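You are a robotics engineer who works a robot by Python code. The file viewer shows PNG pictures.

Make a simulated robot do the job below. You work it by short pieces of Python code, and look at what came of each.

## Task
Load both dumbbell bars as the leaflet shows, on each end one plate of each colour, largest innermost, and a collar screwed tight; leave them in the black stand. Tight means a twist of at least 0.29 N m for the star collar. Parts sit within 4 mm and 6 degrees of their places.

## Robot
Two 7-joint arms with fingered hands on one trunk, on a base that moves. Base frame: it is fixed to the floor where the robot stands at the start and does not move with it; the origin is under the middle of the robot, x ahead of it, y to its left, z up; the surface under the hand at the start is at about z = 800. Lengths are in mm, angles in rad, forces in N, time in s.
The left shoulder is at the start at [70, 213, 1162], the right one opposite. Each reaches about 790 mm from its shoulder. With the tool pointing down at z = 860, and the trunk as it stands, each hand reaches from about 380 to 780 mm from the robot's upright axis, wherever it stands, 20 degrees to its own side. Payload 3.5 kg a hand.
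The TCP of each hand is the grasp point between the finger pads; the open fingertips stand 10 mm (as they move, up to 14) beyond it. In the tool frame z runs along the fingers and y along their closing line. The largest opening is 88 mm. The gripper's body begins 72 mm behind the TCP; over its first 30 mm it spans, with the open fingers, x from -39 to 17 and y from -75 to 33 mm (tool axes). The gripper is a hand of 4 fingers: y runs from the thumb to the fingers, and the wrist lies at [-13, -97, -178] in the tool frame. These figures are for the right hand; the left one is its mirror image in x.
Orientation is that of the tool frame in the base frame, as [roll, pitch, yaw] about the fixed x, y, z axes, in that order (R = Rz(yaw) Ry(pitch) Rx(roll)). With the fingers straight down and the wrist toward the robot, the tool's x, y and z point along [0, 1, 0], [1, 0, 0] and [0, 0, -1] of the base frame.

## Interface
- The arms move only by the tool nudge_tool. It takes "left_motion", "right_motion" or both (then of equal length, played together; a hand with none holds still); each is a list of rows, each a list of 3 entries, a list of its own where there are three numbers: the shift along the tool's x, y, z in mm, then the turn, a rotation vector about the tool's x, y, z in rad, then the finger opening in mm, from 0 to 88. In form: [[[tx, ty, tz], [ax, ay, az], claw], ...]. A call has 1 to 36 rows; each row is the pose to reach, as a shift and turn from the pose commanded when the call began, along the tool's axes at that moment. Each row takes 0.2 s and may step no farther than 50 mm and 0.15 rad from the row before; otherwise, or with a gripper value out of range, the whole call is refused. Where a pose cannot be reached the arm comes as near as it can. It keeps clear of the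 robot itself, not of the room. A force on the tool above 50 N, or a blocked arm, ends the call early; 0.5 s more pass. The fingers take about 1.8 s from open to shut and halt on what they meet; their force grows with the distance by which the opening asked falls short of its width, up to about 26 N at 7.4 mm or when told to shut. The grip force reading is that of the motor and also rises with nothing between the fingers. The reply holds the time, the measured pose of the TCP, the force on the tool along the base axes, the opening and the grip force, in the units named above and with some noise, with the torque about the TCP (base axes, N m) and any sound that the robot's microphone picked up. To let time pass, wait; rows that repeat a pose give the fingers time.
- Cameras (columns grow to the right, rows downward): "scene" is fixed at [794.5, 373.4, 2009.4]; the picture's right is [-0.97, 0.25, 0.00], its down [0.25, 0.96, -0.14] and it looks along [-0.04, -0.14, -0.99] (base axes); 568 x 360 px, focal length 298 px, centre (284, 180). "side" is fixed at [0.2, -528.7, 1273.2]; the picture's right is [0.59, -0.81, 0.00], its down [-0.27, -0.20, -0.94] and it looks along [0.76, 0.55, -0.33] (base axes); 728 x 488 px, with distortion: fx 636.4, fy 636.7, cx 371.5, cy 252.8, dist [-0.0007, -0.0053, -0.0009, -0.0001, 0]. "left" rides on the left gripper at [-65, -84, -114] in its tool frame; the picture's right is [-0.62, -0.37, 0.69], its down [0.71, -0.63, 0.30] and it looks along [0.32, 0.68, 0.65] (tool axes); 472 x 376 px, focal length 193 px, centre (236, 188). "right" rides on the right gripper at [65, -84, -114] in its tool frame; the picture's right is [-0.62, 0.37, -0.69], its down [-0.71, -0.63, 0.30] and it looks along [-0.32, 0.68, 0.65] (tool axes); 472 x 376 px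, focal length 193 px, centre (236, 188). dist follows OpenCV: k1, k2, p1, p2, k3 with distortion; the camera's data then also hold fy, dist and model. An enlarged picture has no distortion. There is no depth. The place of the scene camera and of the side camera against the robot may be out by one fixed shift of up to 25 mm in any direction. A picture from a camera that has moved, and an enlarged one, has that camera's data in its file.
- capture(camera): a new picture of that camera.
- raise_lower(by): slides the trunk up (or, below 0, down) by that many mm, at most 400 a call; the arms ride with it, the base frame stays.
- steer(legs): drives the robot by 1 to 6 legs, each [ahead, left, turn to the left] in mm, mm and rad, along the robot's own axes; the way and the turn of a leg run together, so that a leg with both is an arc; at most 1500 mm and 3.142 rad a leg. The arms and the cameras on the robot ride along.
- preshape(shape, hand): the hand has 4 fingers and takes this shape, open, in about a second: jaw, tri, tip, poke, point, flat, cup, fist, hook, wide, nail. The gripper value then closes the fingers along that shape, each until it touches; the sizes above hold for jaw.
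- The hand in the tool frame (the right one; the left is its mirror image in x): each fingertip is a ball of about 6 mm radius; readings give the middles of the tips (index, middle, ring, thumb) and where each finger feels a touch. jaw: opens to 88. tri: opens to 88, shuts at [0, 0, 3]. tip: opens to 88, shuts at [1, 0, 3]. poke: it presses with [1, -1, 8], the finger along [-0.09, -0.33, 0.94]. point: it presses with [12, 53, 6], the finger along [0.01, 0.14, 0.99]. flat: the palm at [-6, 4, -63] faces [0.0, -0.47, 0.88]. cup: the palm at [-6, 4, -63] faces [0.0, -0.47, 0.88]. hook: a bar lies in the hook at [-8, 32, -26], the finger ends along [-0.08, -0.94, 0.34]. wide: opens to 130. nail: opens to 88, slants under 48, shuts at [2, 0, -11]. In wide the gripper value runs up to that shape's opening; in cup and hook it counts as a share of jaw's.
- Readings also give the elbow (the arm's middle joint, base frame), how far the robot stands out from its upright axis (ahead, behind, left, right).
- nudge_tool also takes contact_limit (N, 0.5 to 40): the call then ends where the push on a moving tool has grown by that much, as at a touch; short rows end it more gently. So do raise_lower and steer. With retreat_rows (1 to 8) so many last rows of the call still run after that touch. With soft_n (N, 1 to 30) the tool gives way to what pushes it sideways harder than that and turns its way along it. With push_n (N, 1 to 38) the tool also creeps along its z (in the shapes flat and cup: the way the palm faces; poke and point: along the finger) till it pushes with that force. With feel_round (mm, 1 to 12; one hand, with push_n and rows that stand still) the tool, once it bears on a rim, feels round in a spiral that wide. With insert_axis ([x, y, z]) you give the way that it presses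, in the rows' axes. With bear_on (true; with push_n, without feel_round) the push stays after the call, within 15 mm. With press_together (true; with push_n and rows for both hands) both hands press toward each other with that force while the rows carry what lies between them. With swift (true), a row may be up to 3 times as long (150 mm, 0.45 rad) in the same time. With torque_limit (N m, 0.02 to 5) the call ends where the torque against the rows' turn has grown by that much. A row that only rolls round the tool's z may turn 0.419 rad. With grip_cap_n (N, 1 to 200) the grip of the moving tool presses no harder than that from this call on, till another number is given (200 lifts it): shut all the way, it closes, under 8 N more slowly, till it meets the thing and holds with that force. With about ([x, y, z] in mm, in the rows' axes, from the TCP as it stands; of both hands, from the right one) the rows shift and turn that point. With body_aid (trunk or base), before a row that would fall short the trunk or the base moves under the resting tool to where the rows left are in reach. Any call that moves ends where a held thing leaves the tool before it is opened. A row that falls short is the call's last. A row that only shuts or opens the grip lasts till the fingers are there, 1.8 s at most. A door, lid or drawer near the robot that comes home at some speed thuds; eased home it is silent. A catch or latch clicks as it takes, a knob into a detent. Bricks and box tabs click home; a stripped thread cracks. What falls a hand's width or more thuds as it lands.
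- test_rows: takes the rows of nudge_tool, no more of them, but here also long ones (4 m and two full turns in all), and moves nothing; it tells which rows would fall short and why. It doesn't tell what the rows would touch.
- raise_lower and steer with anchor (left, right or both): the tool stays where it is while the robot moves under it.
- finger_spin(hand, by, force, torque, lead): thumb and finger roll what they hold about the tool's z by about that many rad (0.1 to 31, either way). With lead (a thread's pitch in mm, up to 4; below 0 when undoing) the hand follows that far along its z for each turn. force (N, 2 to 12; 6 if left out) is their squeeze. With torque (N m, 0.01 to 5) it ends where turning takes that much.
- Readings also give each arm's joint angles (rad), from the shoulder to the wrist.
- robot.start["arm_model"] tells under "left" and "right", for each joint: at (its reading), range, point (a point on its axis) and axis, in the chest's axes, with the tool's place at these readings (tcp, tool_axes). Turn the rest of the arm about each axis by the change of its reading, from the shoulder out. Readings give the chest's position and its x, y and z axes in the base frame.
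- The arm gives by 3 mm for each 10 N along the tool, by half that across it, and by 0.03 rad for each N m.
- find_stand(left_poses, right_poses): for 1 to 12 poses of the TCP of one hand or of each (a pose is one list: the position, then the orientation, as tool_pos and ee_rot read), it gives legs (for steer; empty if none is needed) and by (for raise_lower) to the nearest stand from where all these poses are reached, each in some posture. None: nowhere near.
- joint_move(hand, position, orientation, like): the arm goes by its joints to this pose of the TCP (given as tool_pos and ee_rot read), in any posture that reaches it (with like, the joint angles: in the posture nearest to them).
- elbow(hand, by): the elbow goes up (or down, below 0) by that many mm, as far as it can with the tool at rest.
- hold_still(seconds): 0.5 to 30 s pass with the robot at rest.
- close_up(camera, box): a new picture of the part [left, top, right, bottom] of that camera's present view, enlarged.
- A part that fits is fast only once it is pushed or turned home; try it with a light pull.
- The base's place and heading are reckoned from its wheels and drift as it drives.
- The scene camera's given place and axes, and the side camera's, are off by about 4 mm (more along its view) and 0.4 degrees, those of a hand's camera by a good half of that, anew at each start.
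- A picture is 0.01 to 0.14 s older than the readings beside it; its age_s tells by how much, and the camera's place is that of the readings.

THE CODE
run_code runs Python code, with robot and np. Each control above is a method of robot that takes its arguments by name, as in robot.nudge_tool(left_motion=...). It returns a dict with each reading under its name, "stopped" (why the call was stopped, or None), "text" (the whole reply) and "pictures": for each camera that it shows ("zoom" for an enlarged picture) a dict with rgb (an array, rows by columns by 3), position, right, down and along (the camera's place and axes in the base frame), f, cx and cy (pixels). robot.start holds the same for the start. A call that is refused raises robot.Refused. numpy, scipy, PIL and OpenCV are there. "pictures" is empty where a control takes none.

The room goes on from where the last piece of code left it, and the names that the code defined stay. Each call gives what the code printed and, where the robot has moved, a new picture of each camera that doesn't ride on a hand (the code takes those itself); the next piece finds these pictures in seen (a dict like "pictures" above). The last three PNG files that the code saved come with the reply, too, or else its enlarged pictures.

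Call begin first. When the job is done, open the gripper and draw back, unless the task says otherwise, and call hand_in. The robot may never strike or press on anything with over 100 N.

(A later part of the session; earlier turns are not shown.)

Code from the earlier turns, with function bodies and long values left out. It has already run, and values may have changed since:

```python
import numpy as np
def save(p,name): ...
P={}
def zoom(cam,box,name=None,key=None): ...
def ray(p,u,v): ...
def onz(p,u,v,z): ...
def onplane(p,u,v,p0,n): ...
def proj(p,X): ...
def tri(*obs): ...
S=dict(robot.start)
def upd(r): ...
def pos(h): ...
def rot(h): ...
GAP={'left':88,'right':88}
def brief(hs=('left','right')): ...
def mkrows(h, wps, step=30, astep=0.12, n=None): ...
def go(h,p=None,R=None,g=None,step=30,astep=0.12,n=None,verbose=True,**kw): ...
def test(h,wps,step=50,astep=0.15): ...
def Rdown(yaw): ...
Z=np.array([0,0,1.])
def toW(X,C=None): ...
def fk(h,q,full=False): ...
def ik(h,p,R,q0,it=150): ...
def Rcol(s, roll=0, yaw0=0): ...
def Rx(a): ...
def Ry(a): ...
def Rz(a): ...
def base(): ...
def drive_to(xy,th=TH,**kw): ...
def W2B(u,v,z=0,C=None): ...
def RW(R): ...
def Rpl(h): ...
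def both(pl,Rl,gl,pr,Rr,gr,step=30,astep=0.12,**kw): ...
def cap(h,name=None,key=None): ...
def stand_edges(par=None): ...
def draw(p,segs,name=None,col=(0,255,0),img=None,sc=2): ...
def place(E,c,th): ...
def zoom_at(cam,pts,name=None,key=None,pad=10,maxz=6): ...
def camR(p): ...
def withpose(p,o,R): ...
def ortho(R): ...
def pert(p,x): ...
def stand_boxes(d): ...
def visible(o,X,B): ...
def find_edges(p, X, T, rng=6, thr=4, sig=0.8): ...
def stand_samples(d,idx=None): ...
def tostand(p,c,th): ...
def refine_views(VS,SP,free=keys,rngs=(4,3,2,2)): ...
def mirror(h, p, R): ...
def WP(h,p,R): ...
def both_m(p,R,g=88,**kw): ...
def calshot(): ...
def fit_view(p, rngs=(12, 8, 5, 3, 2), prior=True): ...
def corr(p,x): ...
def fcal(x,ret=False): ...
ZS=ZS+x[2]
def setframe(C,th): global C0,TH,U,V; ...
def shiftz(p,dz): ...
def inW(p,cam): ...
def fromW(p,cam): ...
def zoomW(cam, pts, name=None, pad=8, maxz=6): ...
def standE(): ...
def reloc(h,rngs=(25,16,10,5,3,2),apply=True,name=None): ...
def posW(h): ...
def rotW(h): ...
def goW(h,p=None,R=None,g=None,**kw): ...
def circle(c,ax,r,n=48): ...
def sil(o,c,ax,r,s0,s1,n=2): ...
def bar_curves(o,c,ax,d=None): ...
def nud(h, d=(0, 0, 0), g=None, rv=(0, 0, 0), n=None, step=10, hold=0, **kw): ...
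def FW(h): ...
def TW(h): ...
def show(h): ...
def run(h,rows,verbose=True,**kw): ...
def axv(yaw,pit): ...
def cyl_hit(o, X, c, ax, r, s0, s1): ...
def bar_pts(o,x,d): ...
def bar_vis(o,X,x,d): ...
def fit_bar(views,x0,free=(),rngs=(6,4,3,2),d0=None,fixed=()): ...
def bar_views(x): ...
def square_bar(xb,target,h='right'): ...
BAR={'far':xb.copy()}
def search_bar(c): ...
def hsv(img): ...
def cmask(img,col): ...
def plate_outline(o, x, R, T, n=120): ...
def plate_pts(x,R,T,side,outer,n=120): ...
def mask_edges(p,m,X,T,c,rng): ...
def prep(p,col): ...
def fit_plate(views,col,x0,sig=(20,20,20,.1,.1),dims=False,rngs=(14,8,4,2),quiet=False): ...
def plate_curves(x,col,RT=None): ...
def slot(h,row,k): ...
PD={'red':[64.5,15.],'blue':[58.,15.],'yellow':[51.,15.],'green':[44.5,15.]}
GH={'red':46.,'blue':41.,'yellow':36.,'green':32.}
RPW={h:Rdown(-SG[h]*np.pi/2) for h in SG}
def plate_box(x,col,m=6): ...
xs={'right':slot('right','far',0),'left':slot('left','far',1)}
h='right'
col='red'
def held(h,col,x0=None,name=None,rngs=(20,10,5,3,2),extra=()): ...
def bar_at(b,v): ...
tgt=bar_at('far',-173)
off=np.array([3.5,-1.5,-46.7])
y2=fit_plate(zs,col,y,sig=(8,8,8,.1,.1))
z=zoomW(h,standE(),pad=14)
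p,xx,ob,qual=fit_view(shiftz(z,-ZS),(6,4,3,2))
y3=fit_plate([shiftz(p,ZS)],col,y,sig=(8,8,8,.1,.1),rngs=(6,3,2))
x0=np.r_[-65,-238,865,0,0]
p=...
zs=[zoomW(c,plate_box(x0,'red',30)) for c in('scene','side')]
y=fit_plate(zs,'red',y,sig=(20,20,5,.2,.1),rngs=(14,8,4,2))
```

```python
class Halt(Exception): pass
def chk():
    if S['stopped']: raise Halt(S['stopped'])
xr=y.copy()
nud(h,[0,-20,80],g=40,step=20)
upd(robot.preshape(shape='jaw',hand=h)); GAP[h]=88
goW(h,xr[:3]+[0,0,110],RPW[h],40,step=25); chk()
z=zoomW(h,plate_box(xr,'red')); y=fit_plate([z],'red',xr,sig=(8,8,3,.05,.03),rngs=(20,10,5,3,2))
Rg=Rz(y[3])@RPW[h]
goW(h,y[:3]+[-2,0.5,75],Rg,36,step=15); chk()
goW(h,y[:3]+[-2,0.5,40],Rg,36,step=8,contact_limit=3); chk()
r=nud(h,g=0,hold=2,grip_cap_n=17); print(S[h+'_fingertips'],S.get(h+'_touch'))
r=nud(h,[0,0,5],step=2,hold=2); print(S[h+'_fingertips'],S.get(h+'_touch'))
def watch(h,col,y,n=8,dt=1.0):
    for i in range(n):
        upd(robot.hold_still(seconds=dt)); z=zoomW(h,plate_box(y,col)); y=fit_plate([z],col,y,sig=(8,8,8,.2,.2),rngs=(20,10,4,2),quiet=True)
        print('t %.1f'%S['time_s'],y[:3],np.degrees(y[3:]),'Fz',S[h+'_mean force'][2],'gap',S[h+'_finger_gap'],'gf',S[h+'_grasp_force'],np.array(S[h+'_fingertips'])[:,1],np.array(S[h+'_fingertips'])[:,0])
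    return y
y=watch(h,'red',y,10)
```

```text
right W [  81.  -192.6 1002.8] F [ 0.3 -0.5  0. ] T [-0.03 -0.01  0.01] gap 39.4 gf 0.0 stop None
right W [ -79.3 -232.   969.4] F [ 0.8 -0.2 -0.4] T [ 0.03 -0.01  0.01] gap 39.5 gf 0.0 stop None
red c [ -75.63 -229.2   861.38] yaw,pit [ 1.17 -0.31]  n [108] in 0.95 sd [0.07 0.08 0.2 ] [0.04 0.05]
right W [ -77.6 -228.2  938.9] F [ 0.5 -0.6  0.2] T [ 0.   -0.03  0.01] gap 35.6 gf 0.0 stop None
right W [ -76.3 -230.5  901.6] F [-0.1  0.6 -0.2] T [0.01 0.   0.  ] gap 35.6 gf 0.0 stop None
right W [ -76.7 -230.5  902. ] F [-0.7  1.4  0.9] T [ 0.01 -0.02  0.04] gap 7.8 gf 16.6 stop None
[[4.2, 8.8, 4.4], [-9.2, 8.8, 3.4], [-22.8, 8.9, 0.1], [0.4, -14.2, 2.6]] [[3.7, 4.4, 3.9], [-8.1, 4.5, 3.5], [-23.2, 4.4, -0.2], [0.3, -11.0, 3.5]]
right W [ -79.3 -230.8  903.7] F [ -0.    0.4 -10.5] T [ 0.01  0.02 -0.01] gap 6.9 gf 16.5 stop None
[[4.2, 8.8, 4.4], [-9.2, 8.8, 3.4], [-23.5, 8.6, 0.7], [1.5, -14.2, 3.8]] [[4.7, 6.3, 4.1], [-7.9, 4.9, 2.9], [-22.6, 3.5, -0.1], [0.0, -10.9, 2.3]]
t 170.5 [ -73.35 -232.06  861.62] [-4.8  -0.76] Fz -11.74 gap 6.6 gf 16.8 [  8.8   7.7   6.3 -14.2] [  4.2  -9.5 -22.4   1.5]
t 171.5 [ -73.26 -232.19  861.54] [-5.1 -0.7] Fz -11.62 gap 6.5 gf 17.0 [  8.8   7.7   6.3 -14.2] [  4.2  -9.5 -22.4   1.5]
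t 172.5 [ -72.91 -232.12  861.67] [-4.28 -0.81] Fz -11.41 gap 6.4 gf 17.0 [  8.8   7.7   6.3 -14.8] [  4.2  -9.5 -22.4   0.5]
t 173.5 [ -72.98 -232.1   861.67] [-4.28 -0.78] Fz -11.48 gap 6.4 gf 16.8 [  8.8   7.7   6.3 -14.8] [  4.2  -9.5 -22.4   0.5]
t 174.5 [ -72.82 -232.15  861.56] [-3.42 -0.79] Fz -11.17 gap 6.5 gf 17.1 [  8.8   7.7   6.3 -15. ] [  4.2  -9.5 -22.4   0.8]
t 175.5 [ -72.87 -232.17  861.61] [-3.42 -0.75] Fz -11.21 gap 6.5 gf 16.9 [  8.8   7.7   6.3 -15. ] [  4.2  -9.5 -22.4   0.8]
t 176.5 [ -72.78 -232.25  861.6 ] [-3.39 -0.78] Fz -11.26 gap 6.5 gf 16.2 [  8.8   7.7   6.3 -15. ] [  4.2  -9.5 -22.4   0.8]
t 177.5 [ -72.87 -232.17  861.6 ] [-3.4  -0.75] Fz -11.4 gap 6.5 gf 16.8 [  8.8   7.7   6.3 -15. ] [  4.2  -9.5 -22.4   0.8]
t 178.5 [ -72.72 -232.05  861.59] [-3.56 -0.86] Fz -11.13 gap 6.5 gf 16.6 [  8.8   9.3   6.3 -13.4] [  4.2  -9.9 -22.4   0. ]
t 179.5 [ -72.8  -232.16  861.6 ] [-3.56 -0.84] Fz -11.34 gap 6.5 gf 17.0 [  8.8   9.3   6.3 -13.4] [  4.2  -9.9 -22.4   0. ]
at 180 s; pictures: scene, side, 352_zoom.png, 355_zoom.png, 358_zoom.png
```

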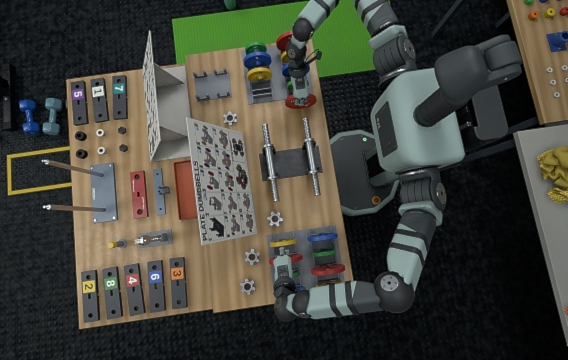

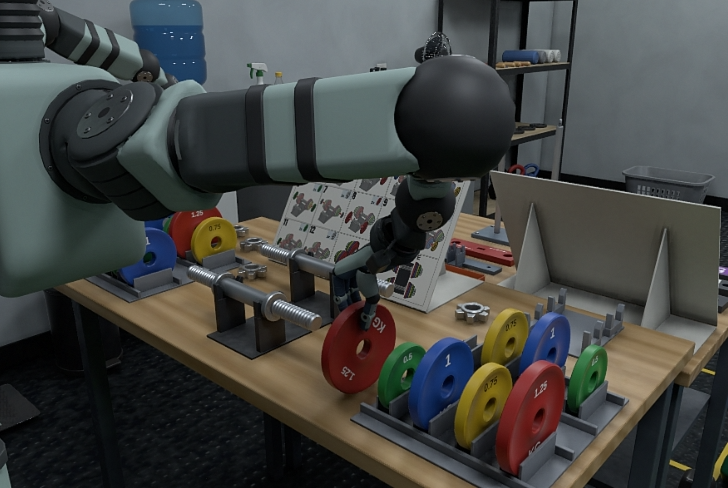

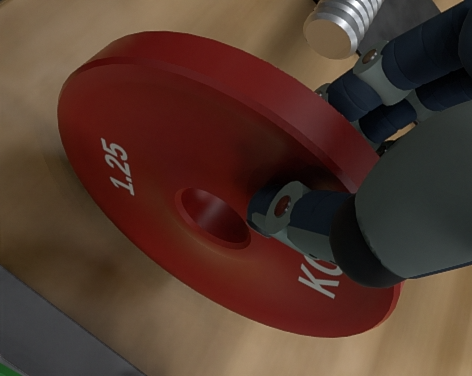

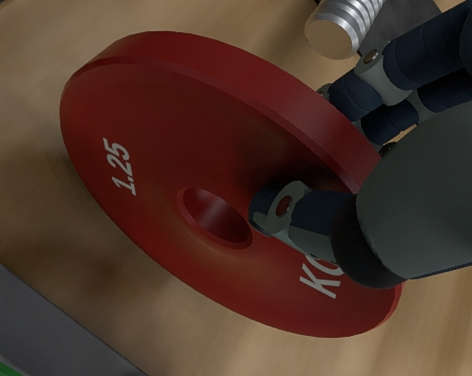

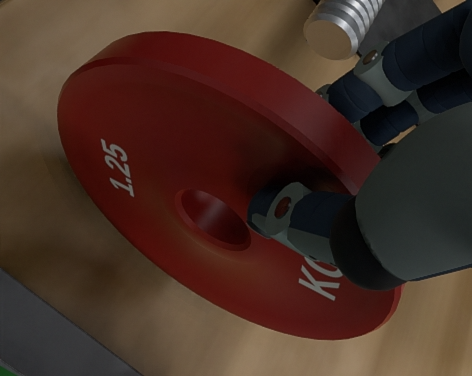

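```python
yd=fit_plate(zs,'red',xr,sig=(20,20,5,.2,.1),rngs=(4,3,2,2),dims=True)
r=nud(h,[0,0,5],step=2,hold=2); print(S[h+'_fingertips'],S.get(h+'_touch'))
y=watch(h,'red',y,5)
for d in([20,0,0],[0,10,0],[20,-10,0]):
    r=nud(h,d,step=10); chk(); y[:3]+=d; y=watch(h,'red',y,2)
```

```text
red c [ -78.43 -231.18  864.41] yaw,pit [ 1.17 -0.07] ('R,T', array([63.32, 15.78])) n [120, 110] in 0.97 sd [0.06 0.04 0.06] [0.06 0.05]
right W [ -77.8 -230.2  907.6] F [  0.6   0.1 -12.5] T [0.02 0.03 0.03] gap 6.5 gf 16.9 stop None
[[4.2, 8.8, 4.4], [-9.9, 9.3, 4.1], [-24.3, 7.1, -0.9], [0.0, -13.4, 3.2]] [[4.2, 6.3, 5.1], [-10.1, 4.9, 3.8], [-22.8, 3.1, 0.0], [-1.5, -10.8, 2.6]]
t 181.6 [ -71.51 -232.94  867.11] [-3.47 -1.18] Fz -12.13 gap 6.5 gf 17.1 [  8.8   9.3   7.1 -13.4] [  4.2  -9.9 -24.3   0. ]
t 182.6 [ -71.48 -232.91  867.11] [-3.47 -1.17] Fz -12.21 gap 6.5 gf 17.3 [  8.8   9.3   7.1 -13.4] [  4.2  -9.9 -24.3   0. ]
t 183.6 [ -71.17 -232.74  866.88] [-2.08 -0.56] Fz -12.1 gap 5.8 gf 17.5 [  8.8   9.4   8.  -15.4] [  4.2  -9.  -23.4  -1.6]
t 184.6 [ -71.27 -232.85  866.99] [-2.39 -0.98] Fz -12.39 gap 6.3 gf 16.8 [  8.8   9.4   8.  -15.4] [  4.2  -9.  -23.4  -1.6]
t 185.6 [ -71.28 -232.83  867.  ] [-2.4  -0.97] Fz -12.43 gap 6.3 gf 16.7 [  8.8   9.4   8.  -15.4] [  4.2  -9.  -23.4  -1.6]
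right W [ -57.3 -230.1  912.3] F [  0.    0.  -12.2] T [0.03 0.05 0.04] gap 6.4 gf 16.8 stop None
t 187.6 [ -52.57 -232.33  868.39] [-4.04 -0.72] Fz -12.15 gap 5.9 gf 17.4 [  9.    9.6   6.2 -14.3] [  5.2  -9.3 -22.7  -1.3]
t 188.6 [ -53.32 -232.56  868.17] [-2.07 -0.68] Fz -12.17 gap 5.4 gf 17.0 [  9.6   8.4   8.9 -14.3] [  7.3  -9.6 -23.5  -1.3]
right W [ -56.9 -220.   911.2] F [  0.1   0.1 -12. ] T [0.05 0.02 0.02] gap 5.9 gf 17.0 stop None
t 190.2 [ -54.9  -223.23  869.45] [-5.58 -1.31] Fz -12.25 gap 6.0 gf 16.8 [  9.2   8.5   7.1 -13.9] [  5.5  -9.4 -22.9   0.8]
t 191.2 [ -54.98 -223.14  869.48] [-5.56 -1.31] Fz -12.1 gap 6.0 gf 17.4 [  9.2   8.5   7.1 -13.9] [  5.5  -9.4 -22.9   0.8]
right W [ -35.9 -230.8  911.4] F [  0.5  -0.7 -12. ] T [0.03 0.04 0.  ] gap 5.9 gf 17.7 stop None
t 193.7 [ -33.54 -232.91  868.6 ] [-6.09 -1.23] Fz -12.36 gap 5.9 gf 17.0 [  9.1   8.5   7.1 -14.1] [  4.1  -9.4 -22.9  -0.1]
t 194.7 [ -33.62 -232.89  868.59] [-6.1  -1.15] Fz -12.3 gap 5.9 gf 16.6 [  9.1   8.5   7.1 -14.1] [  4.1  -9.4 -22.9  -0.1]
at 195 s; pictures: scene, side, 389_zoom.png, 393_zoom.png, 396_zoom.png
```

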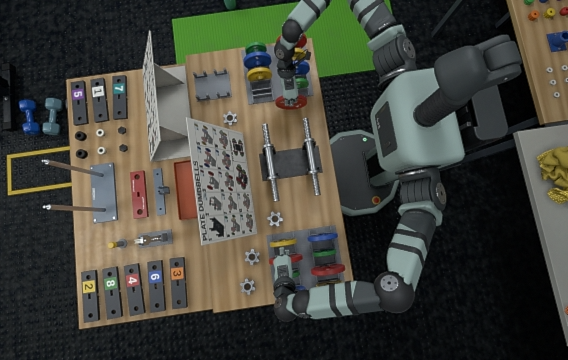

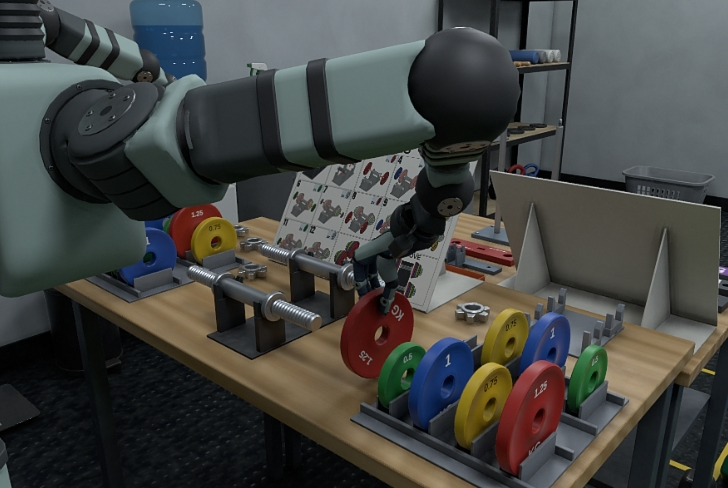

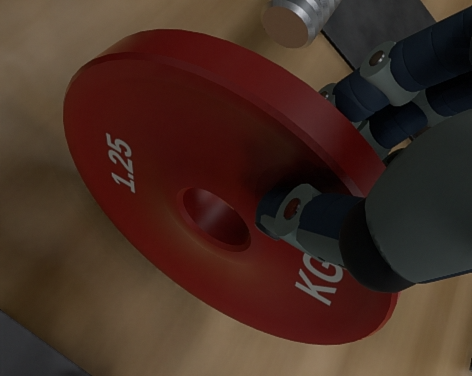

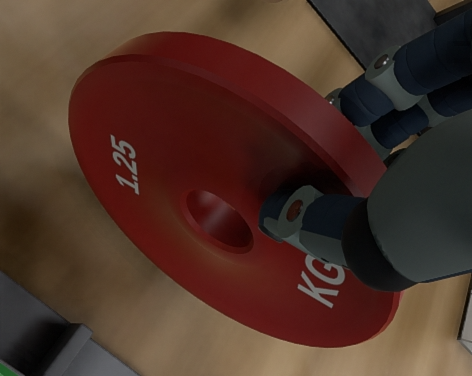

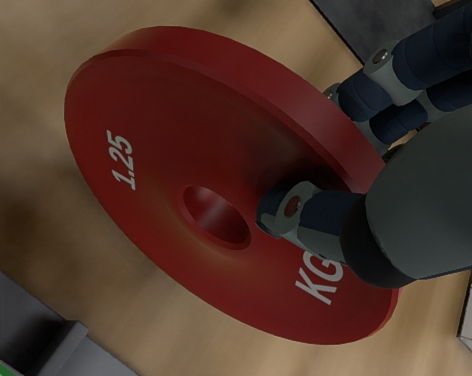

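```python
PD={'red':[63.3,15.7],'blue':[57.,15.7],'yellow':[50.2,15.7],'green':[43.8,15.7]}; RH=14.0
def cap_plate(h,col,y,cams):
    return [zoomW(c,plate_box(y,col,6 if c==h else 16)) for c in cams]
y,vs=held(h,col,y,rngs=(10,5,3,2))
tgt=bar_at('far',-175)
def move_plate(h,y,tgt,dyaw=0,step=10,**kw):
    r=nud(h,np.array(tgt)-y[:3],rv=[0,0,dyaw],about=y[:3]-posW(h),step=step,**kw); y=y.copy(); y[:3]=tgt; y[3]+=dyaw; return y
y=move_plate(h,y,[tgt[0],-215,tgt[2]],dyaw=np.radians(4.8),step=12); chk()
y=move_plate(h,y,tgt,step=8); chk()
vs=cap_plate(h,col,y,[h,'scene','side'])
y1=fit_plate(vs[:1],col,y,sig=(8,8,8,.1,.1),rngs=(20,10,5,3,2))
y2=fit_plate(vs[1:],col,y1,sig=(8,8,8,.1,.1)); print('target',tgt)
draw(vs[0],plate_curves(y1,col),'a.png')
for p,n in zip(vs[1:],'bc'): draw(p,plate_curves(y2,col)+bar_curves(p['position'],BAR['far'][:3],axv(*BAR['far'][3:])),n+'.png')
```

```text
red c [ -34.57 -234.02  871.03] yaw,pit [-5.94 -0.88]  n [100] in 0.95 sd [0.08 0.06 0.11] [0.06 0.06]
right W [  79.5 -211.1  918.5] F [  0.7   0.9 -12. ] T [0.07 0.07 0.  ] gap 4.1 gf 16.8 stop None
right W [  80.2 -170.2  917.8] F [ -0.1   0.6 -12.9] T [ 0.06  0.02 -0.01] gap 5.4 gf 16.8 stop None
red c [  82.17 -172.71  870.91] yaw,pit [-1.03 -1.17]  n [100] in 0.93 sd [0.07 0.08 0.15] [0.06 0.06]
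red c [  80.33 -173.26  870.52] yaw,pit [-1.19 -1.37]  n [82, 104] in 0.93 sd [0.07 0.04 0.06] [0.05 0.05]
target [  82.12 -175.    876.18]
at 199 s; pictures: scene, side, a.png, b.png, c.png
```

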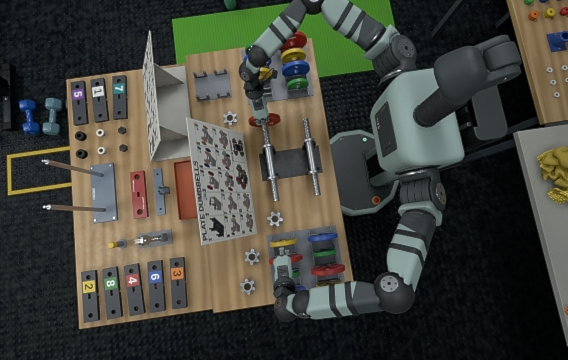

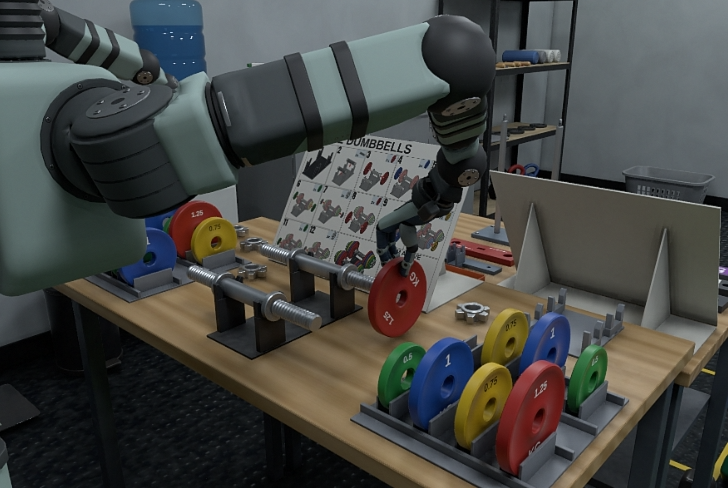

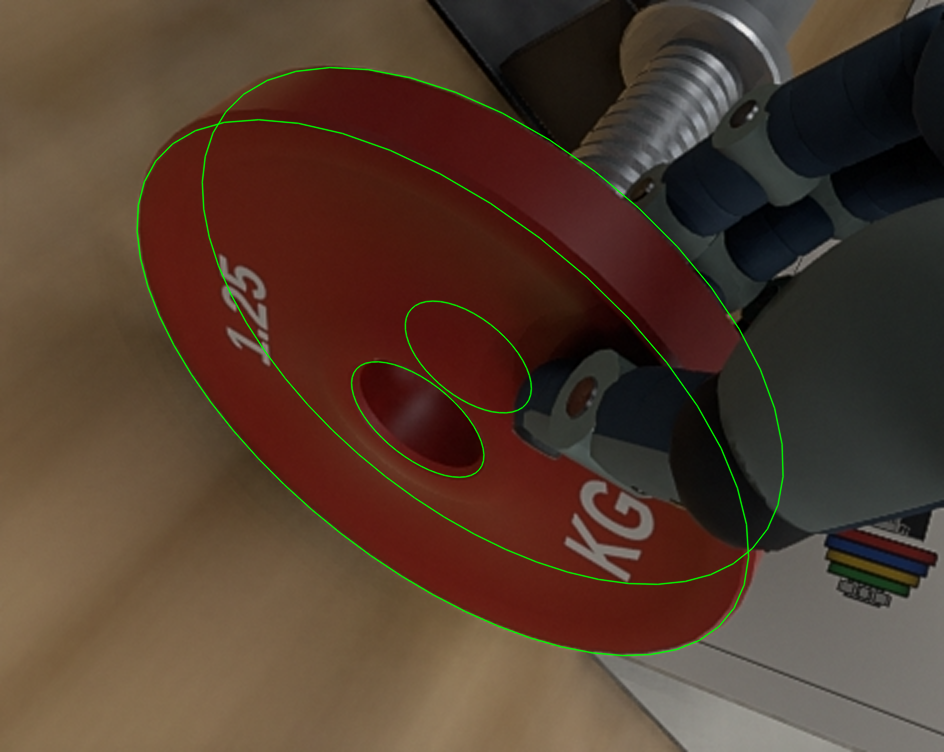

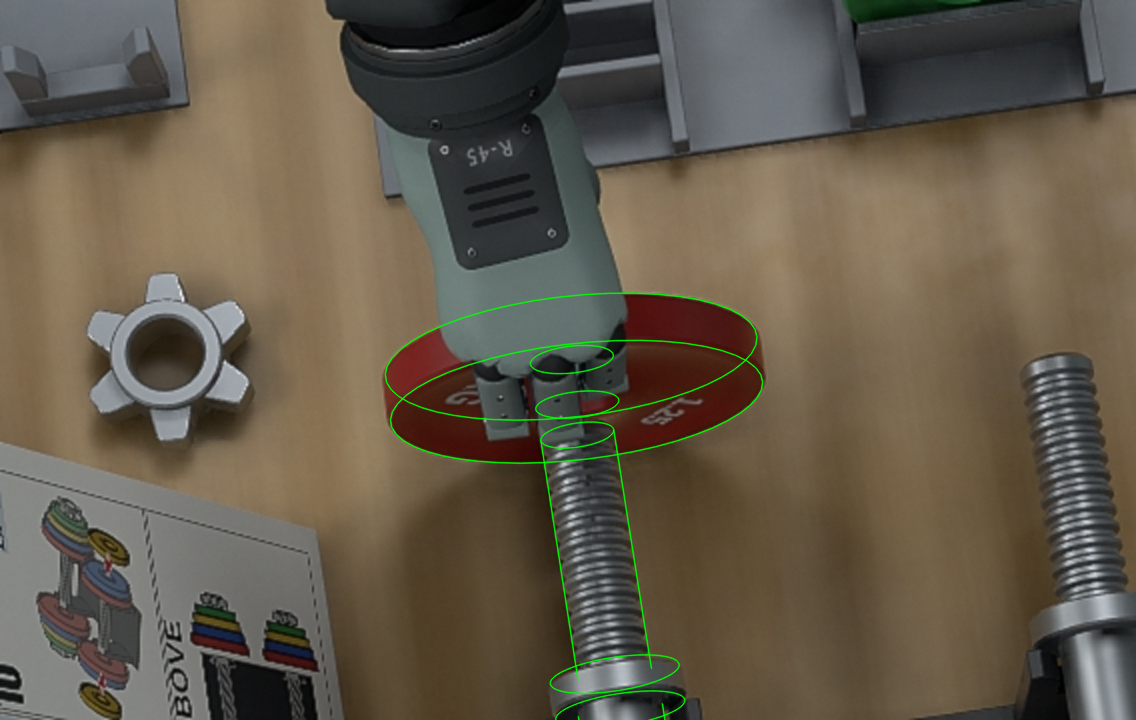

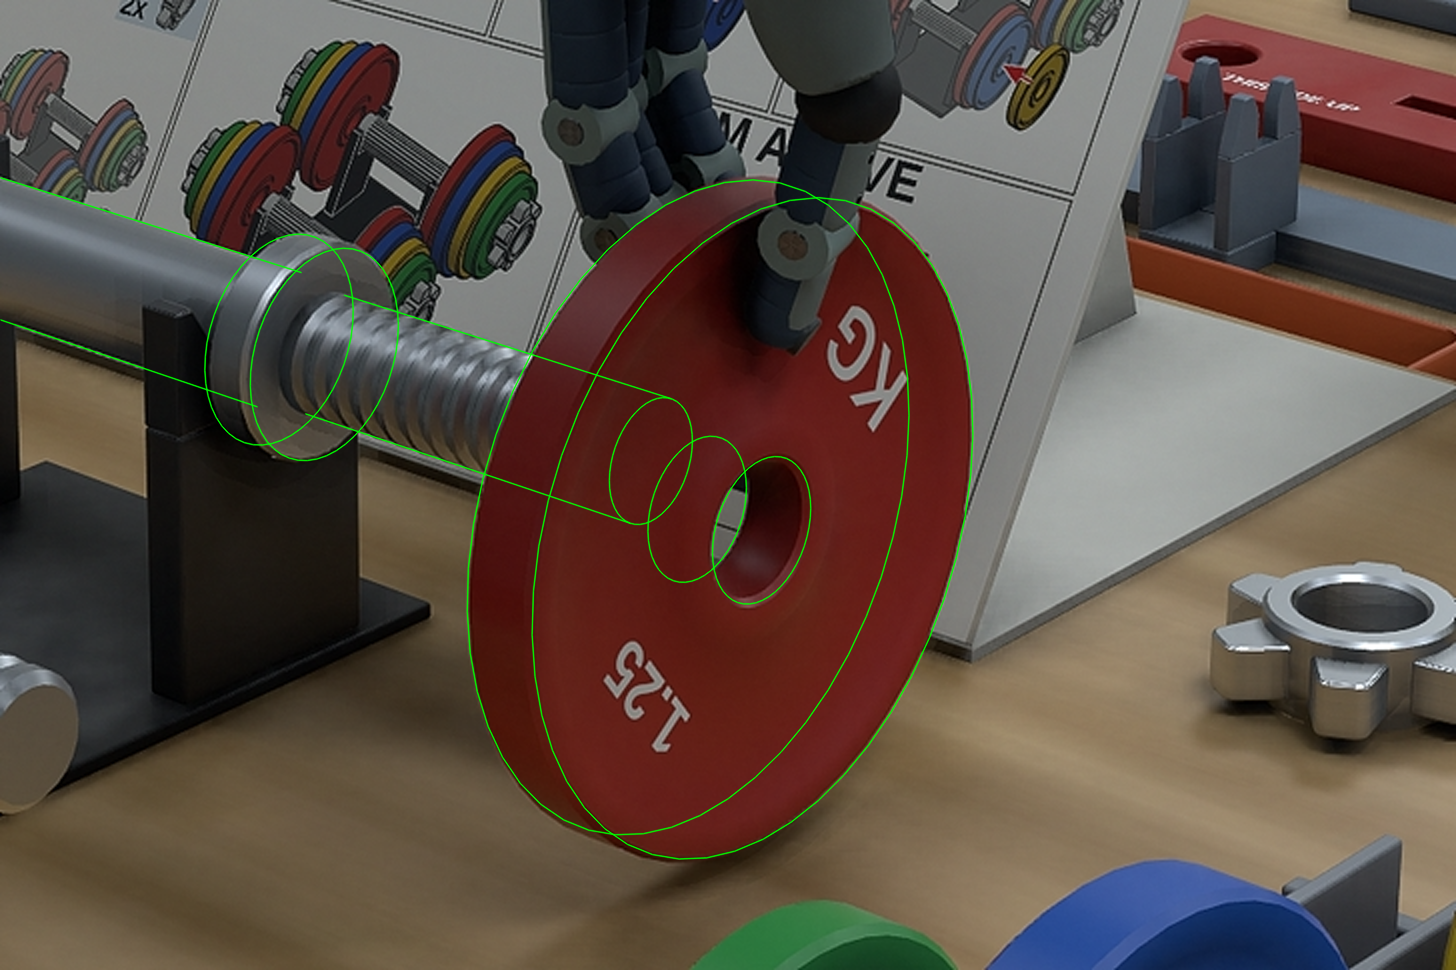

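```python
def meas_fixed(col,y,rngs=(14,8,4,2)):
    vs=[zoomW(c,plate_box(y,col,16)) for c in('scene','side')]
    return fit_plate(vs,col,y,sig=(8,8,8,.1,.1),rngs=rngs),vs
y=y2
y=move_plate(h,y,bar_at('far',-167)+[0,0,0.3],dyaw=0.02,step=4); chk()
y,vs=meas_fixed(col,y)
t=bar_at('far',y[1]); e=t-y[:3]; print('err',e)
if np.abs(e).max()<3:
    r=nud(h,[e[0],1,e[2]+0.2],n=1)
    r=nud(h,[-0.4,30,0],step=4,contact_limit=6)
    y[1]=posW(h)[1]-3; y,vs=meas_fixed(col,y)
draw(vs[1],plate_curves(y,col),'b.png');
```

```text
right W [  79.5 -164.4  923. ] F [ -1.7  -0.4 -12.5] T [0. 0. 0.] gap 5.4 gf 16.5 stop None
red c [  81.66 -167.2   876.29] yaw,pit [-0.26 -1.3 ]  n [81, 103] in 0.92 sd [0.07 0.04 0.06] [0.05 0.06]
err [ 0.35  0.   -0.11]
right W [  81.  -161.5  922.7] F [ -0.3   0.3 -12.7] T [ 0.03  0.01 -0.04] gap 5.4 gf 16.7 stop None
right W [  81.2 -132.2  923.9] F [  0.4  -0.3 -11.9] T [ 0.04  0.01 -0.01] gap 5.5 gf 17.0 stop None
red c [  81.61 -134.96  876.08] yaw,pit [ 0.09 -1.06]  n [80, 98] in 0.90 sd [0.07 0.05 0.06] [0.06 0.06]
at 203 s; pictures: scene, side, b.png
```

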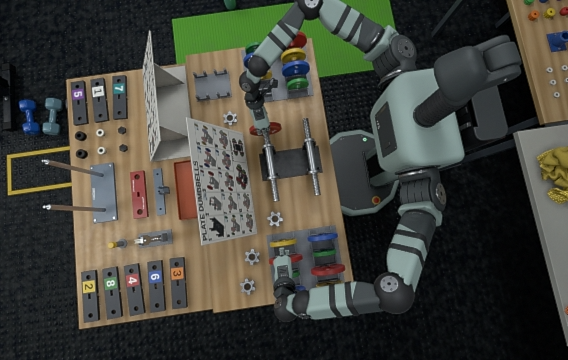

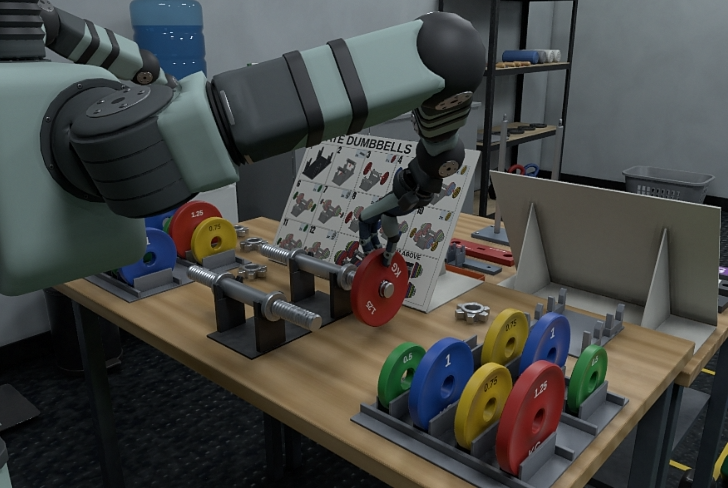

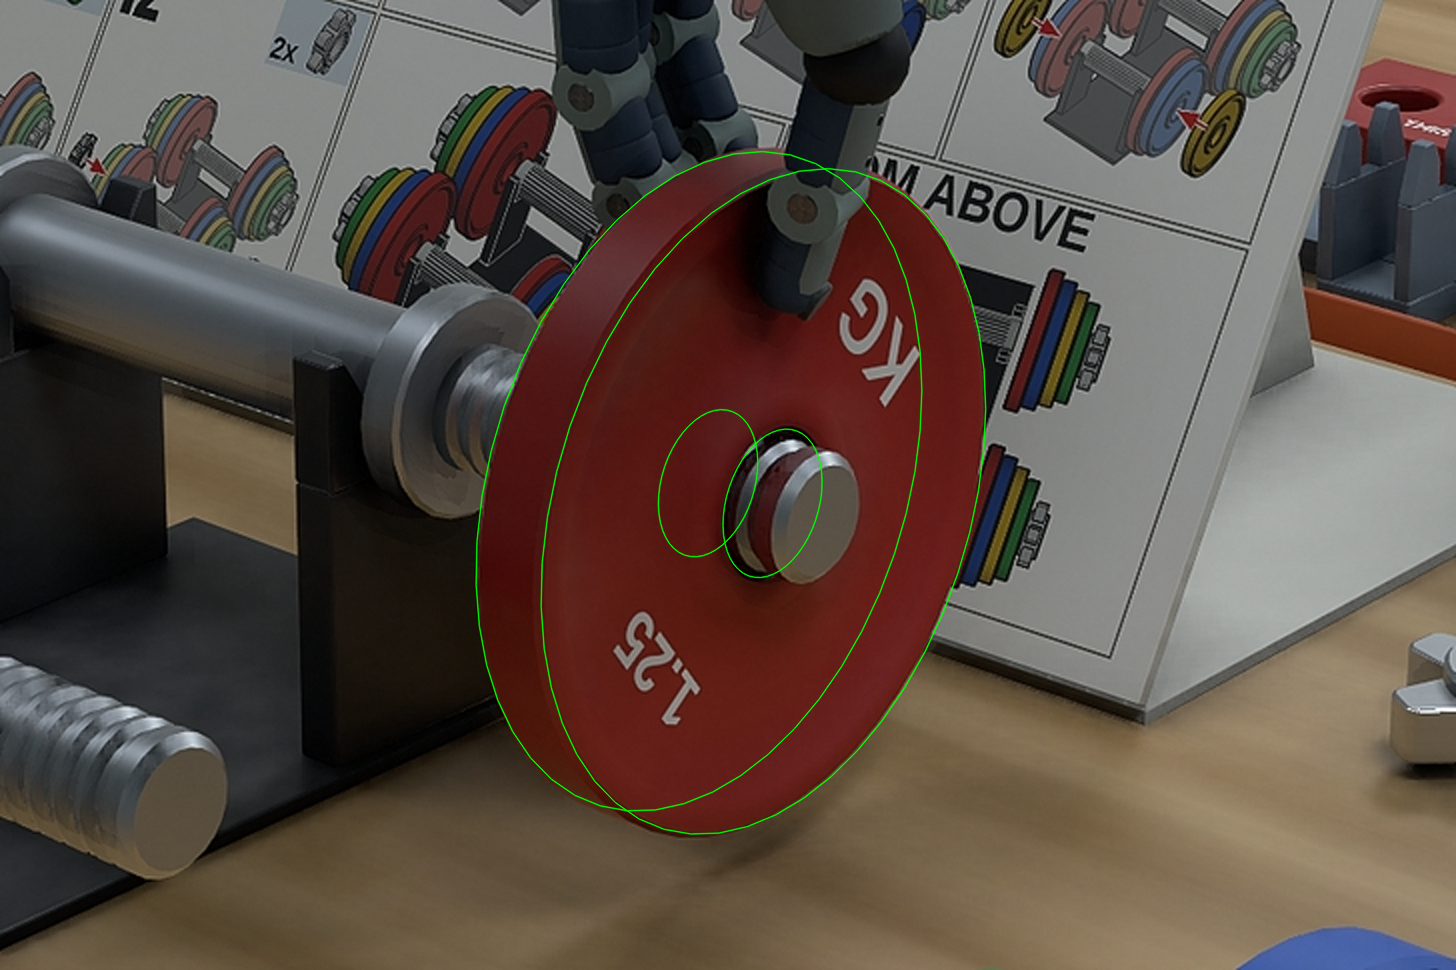

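```python
r=nud(h,[-0.8,56,0],step=6,contact_limit=5)
r=nud(h,[0,3.5,0],step=1.2,contact_limit=3)
y[1]=posW(h)[1]-3; y,vs=meas_fixed(col,y)
r=nud(h,[0,0,-3.5],step=2)
r=nud(h,g=30,hold=2)
r=nud(h,[0,0,70],step=15)
y,vs=meas_fixed(col,y)
xb,_=fit_bar(bar_views(BAR['far']),BAR['far'],rngs=(4,3,2))
draw(vs[0],plate_curves(y,col),'a.png');draw(vs[1],plate_curves(y,col),'b.png');
```

```text
right W [ 78.1 -78.2 923.5] F [  0.3  -0.8 -11. ] T [0.03 0.02 0.  ] gap 5.9 gf 16.8 stop None
right W [ 78.6 -74.8 924.1] F [ -0.1  -2.2 -10.1] T [-0.    0.01  0.  ] gap 5.9 gf 16.4 stop None
red c [ 79.98 -77.51 875.69] yaw,pit [ 0.12 -1.59]  n [72, 106] in 0.90 sd [0.07 0.05 0.06] [0.05 0.06]
right W [ 78.9 -73.8 923.3] F [-0.7 -2.  -4. ] T [ 0.02 -0.05 -0.03] gap 6.6 gf 17.1 stop None
right W [ 79.1 -74.  923.5] F [-0.4 -0.3  0.4] T [ 0.   -0.02 -0.01] gap 30.4 gf 0.0 stop None
right W [ 79.5 -73.7 991. ] F [-0.1  0.3 -0.6] T [-0.03  0.01 -0.06] gap 30.4 gf 0.0 stop None
red c [ 80.13 -76.66 875.53] yaw,pit [ 0.45 -0.17]  n [77, 112] in 0.90 sd [0.07 0.05 0.05] [0.05 0.06]
bar c [ 79.44  -1.16 876.19] yaw,pitch deg [ 0.55 -0.01] n 607 in 0.79 {}
at 212 s; pictures: scene, side, a.png, b.png
```

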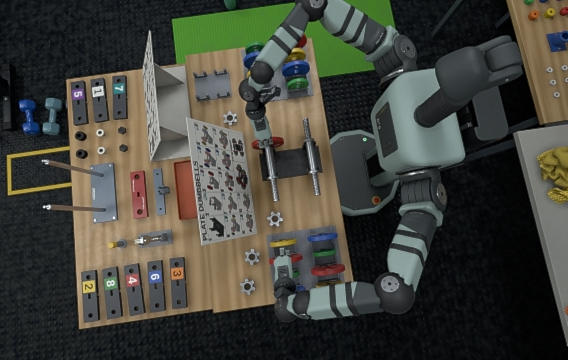

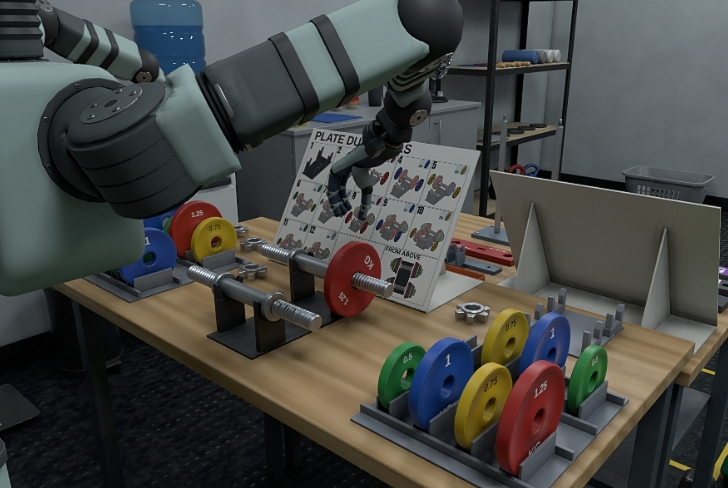

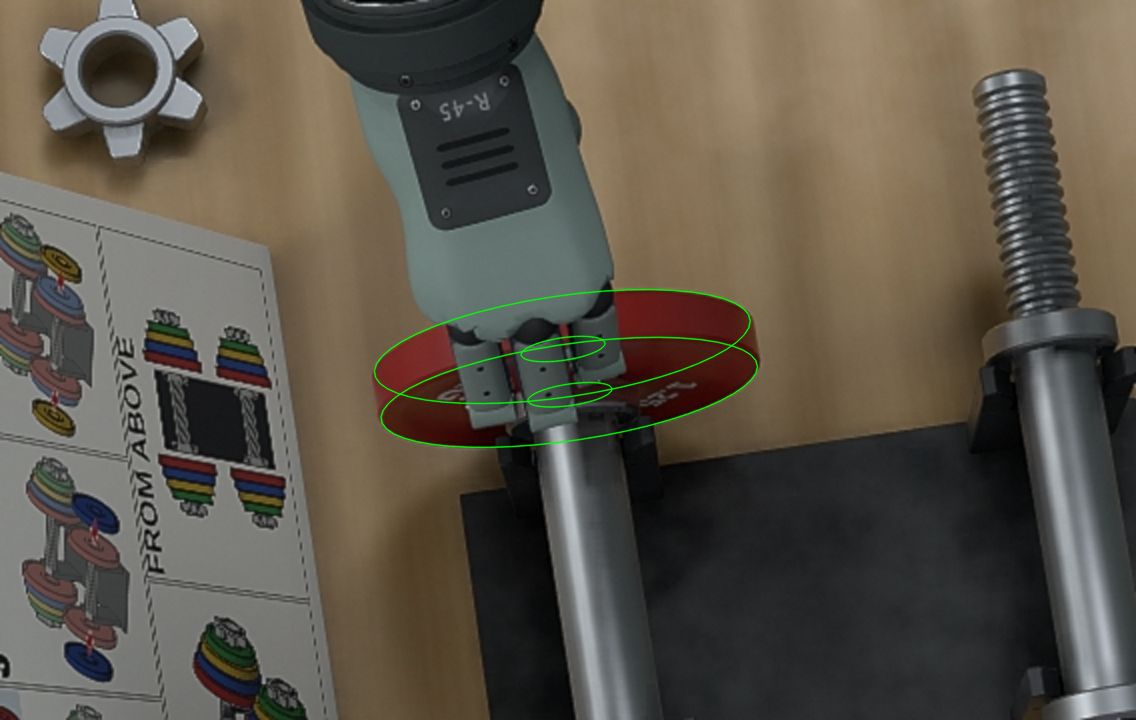

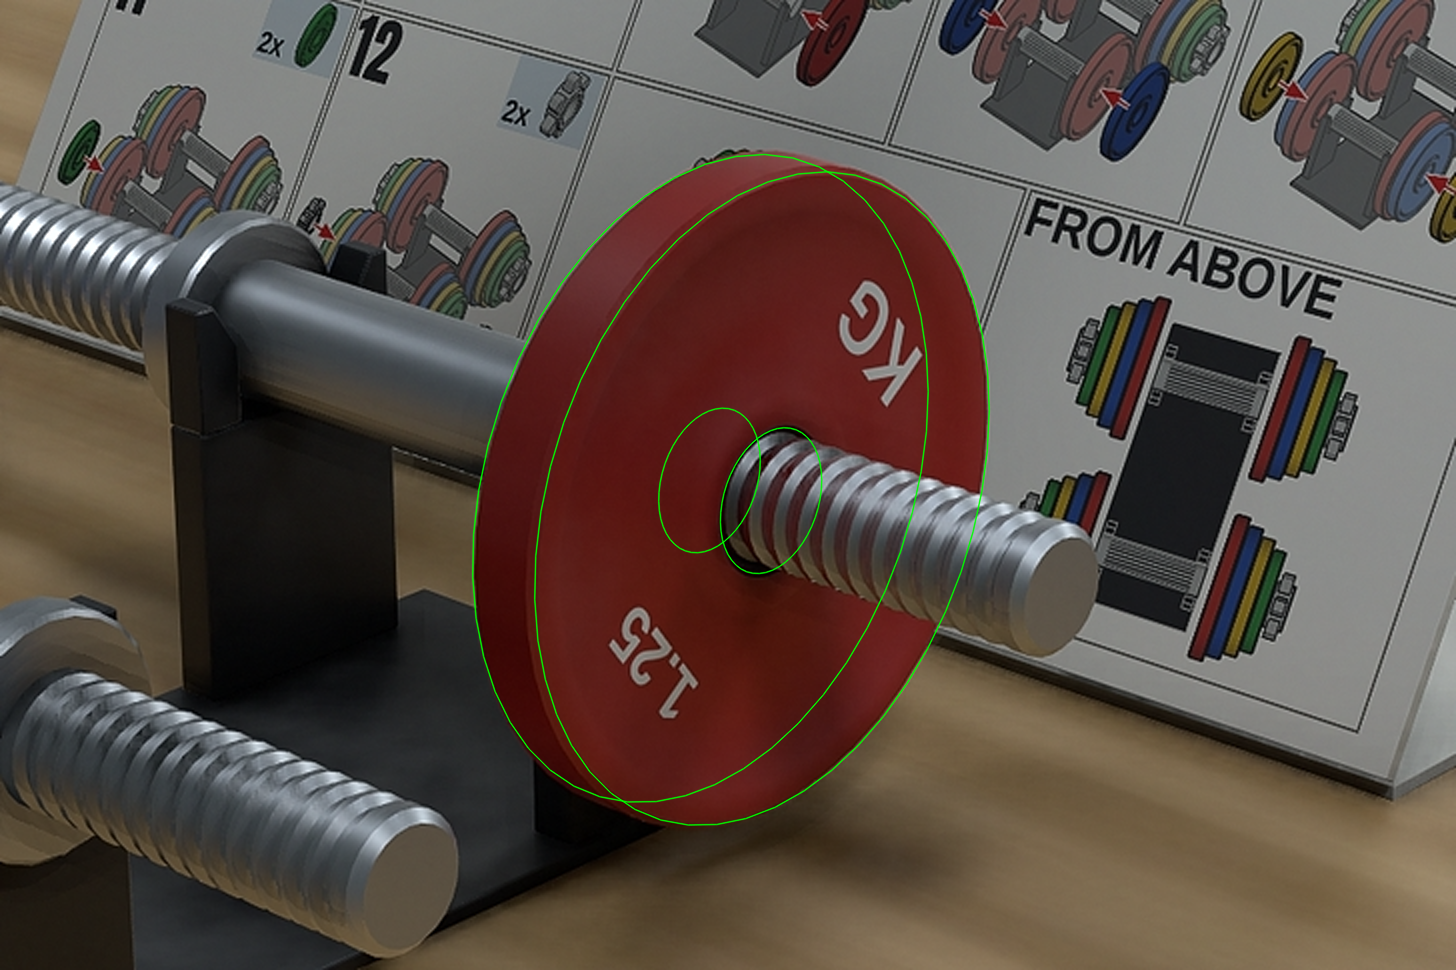

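```python
BAR['far']=xb.copy()
goW('right',[20,-230,1060],RPW['right'],40)
a=inW(P['sc_left'],'scene');b=inW(P['sd_left'],'side')
COL={}
for nm,o in [('c1',((a,212,49),(b,624.5,295))),('c2',((a,129,187),(b,629,211))),('c3',((a,112,293),(b,577,169)))]:
    X,e=tri(*o); print(nm,X,e); COL[nm]=X
upd(robot.preshape(shape='jaw',hand='left')); GAP['left']=88
goW('left',[60,300,1000],RPW['left'],40)
box=lambda c,r=36:[np.array(c)+[a,b,z] for a in(-r,r) for b in(-r,r) for z in(-20,3)]
z1=zoomW('left',box(COL['c1']));z2=zoomW('side',box(COL['c1']));z3=zoomW('side',box([222,-225,818]))
for z,n,c in((z1,'a',COL['c1']),(z2,'b',COL['c1'])):
    draw(z,[circle(c,Z,13),circle(c,Z,19),circle(c-[0,0,3],Z,31),circle([c[0],c[1],801],Z,19)],n+'.png')
save(z3,'c.png')
```

```text
right W [  20.  -230.4 1058.1] F [-0.6 -0.6  0.2] T [-0.    0.01 -0.02] gap 39.6 gf 0.1 stop None
c1 [ 94.92 214.84 820.7 ] [0.4, 0.4]
c2 [204.43 348.27 820.45] [0.4, 0.4]
c3 [237.36 453.81 822.61] [0.9, 0.9]
left W [  60.1  299.2 1002.5] F [ 0.1 -0.3 -0.4] T [ 0.04 -0.06  0.02] gap 44.5 gf 5.0 stop None
at 216 s; pictures: scene, side, a.png, b.png, c.png
```

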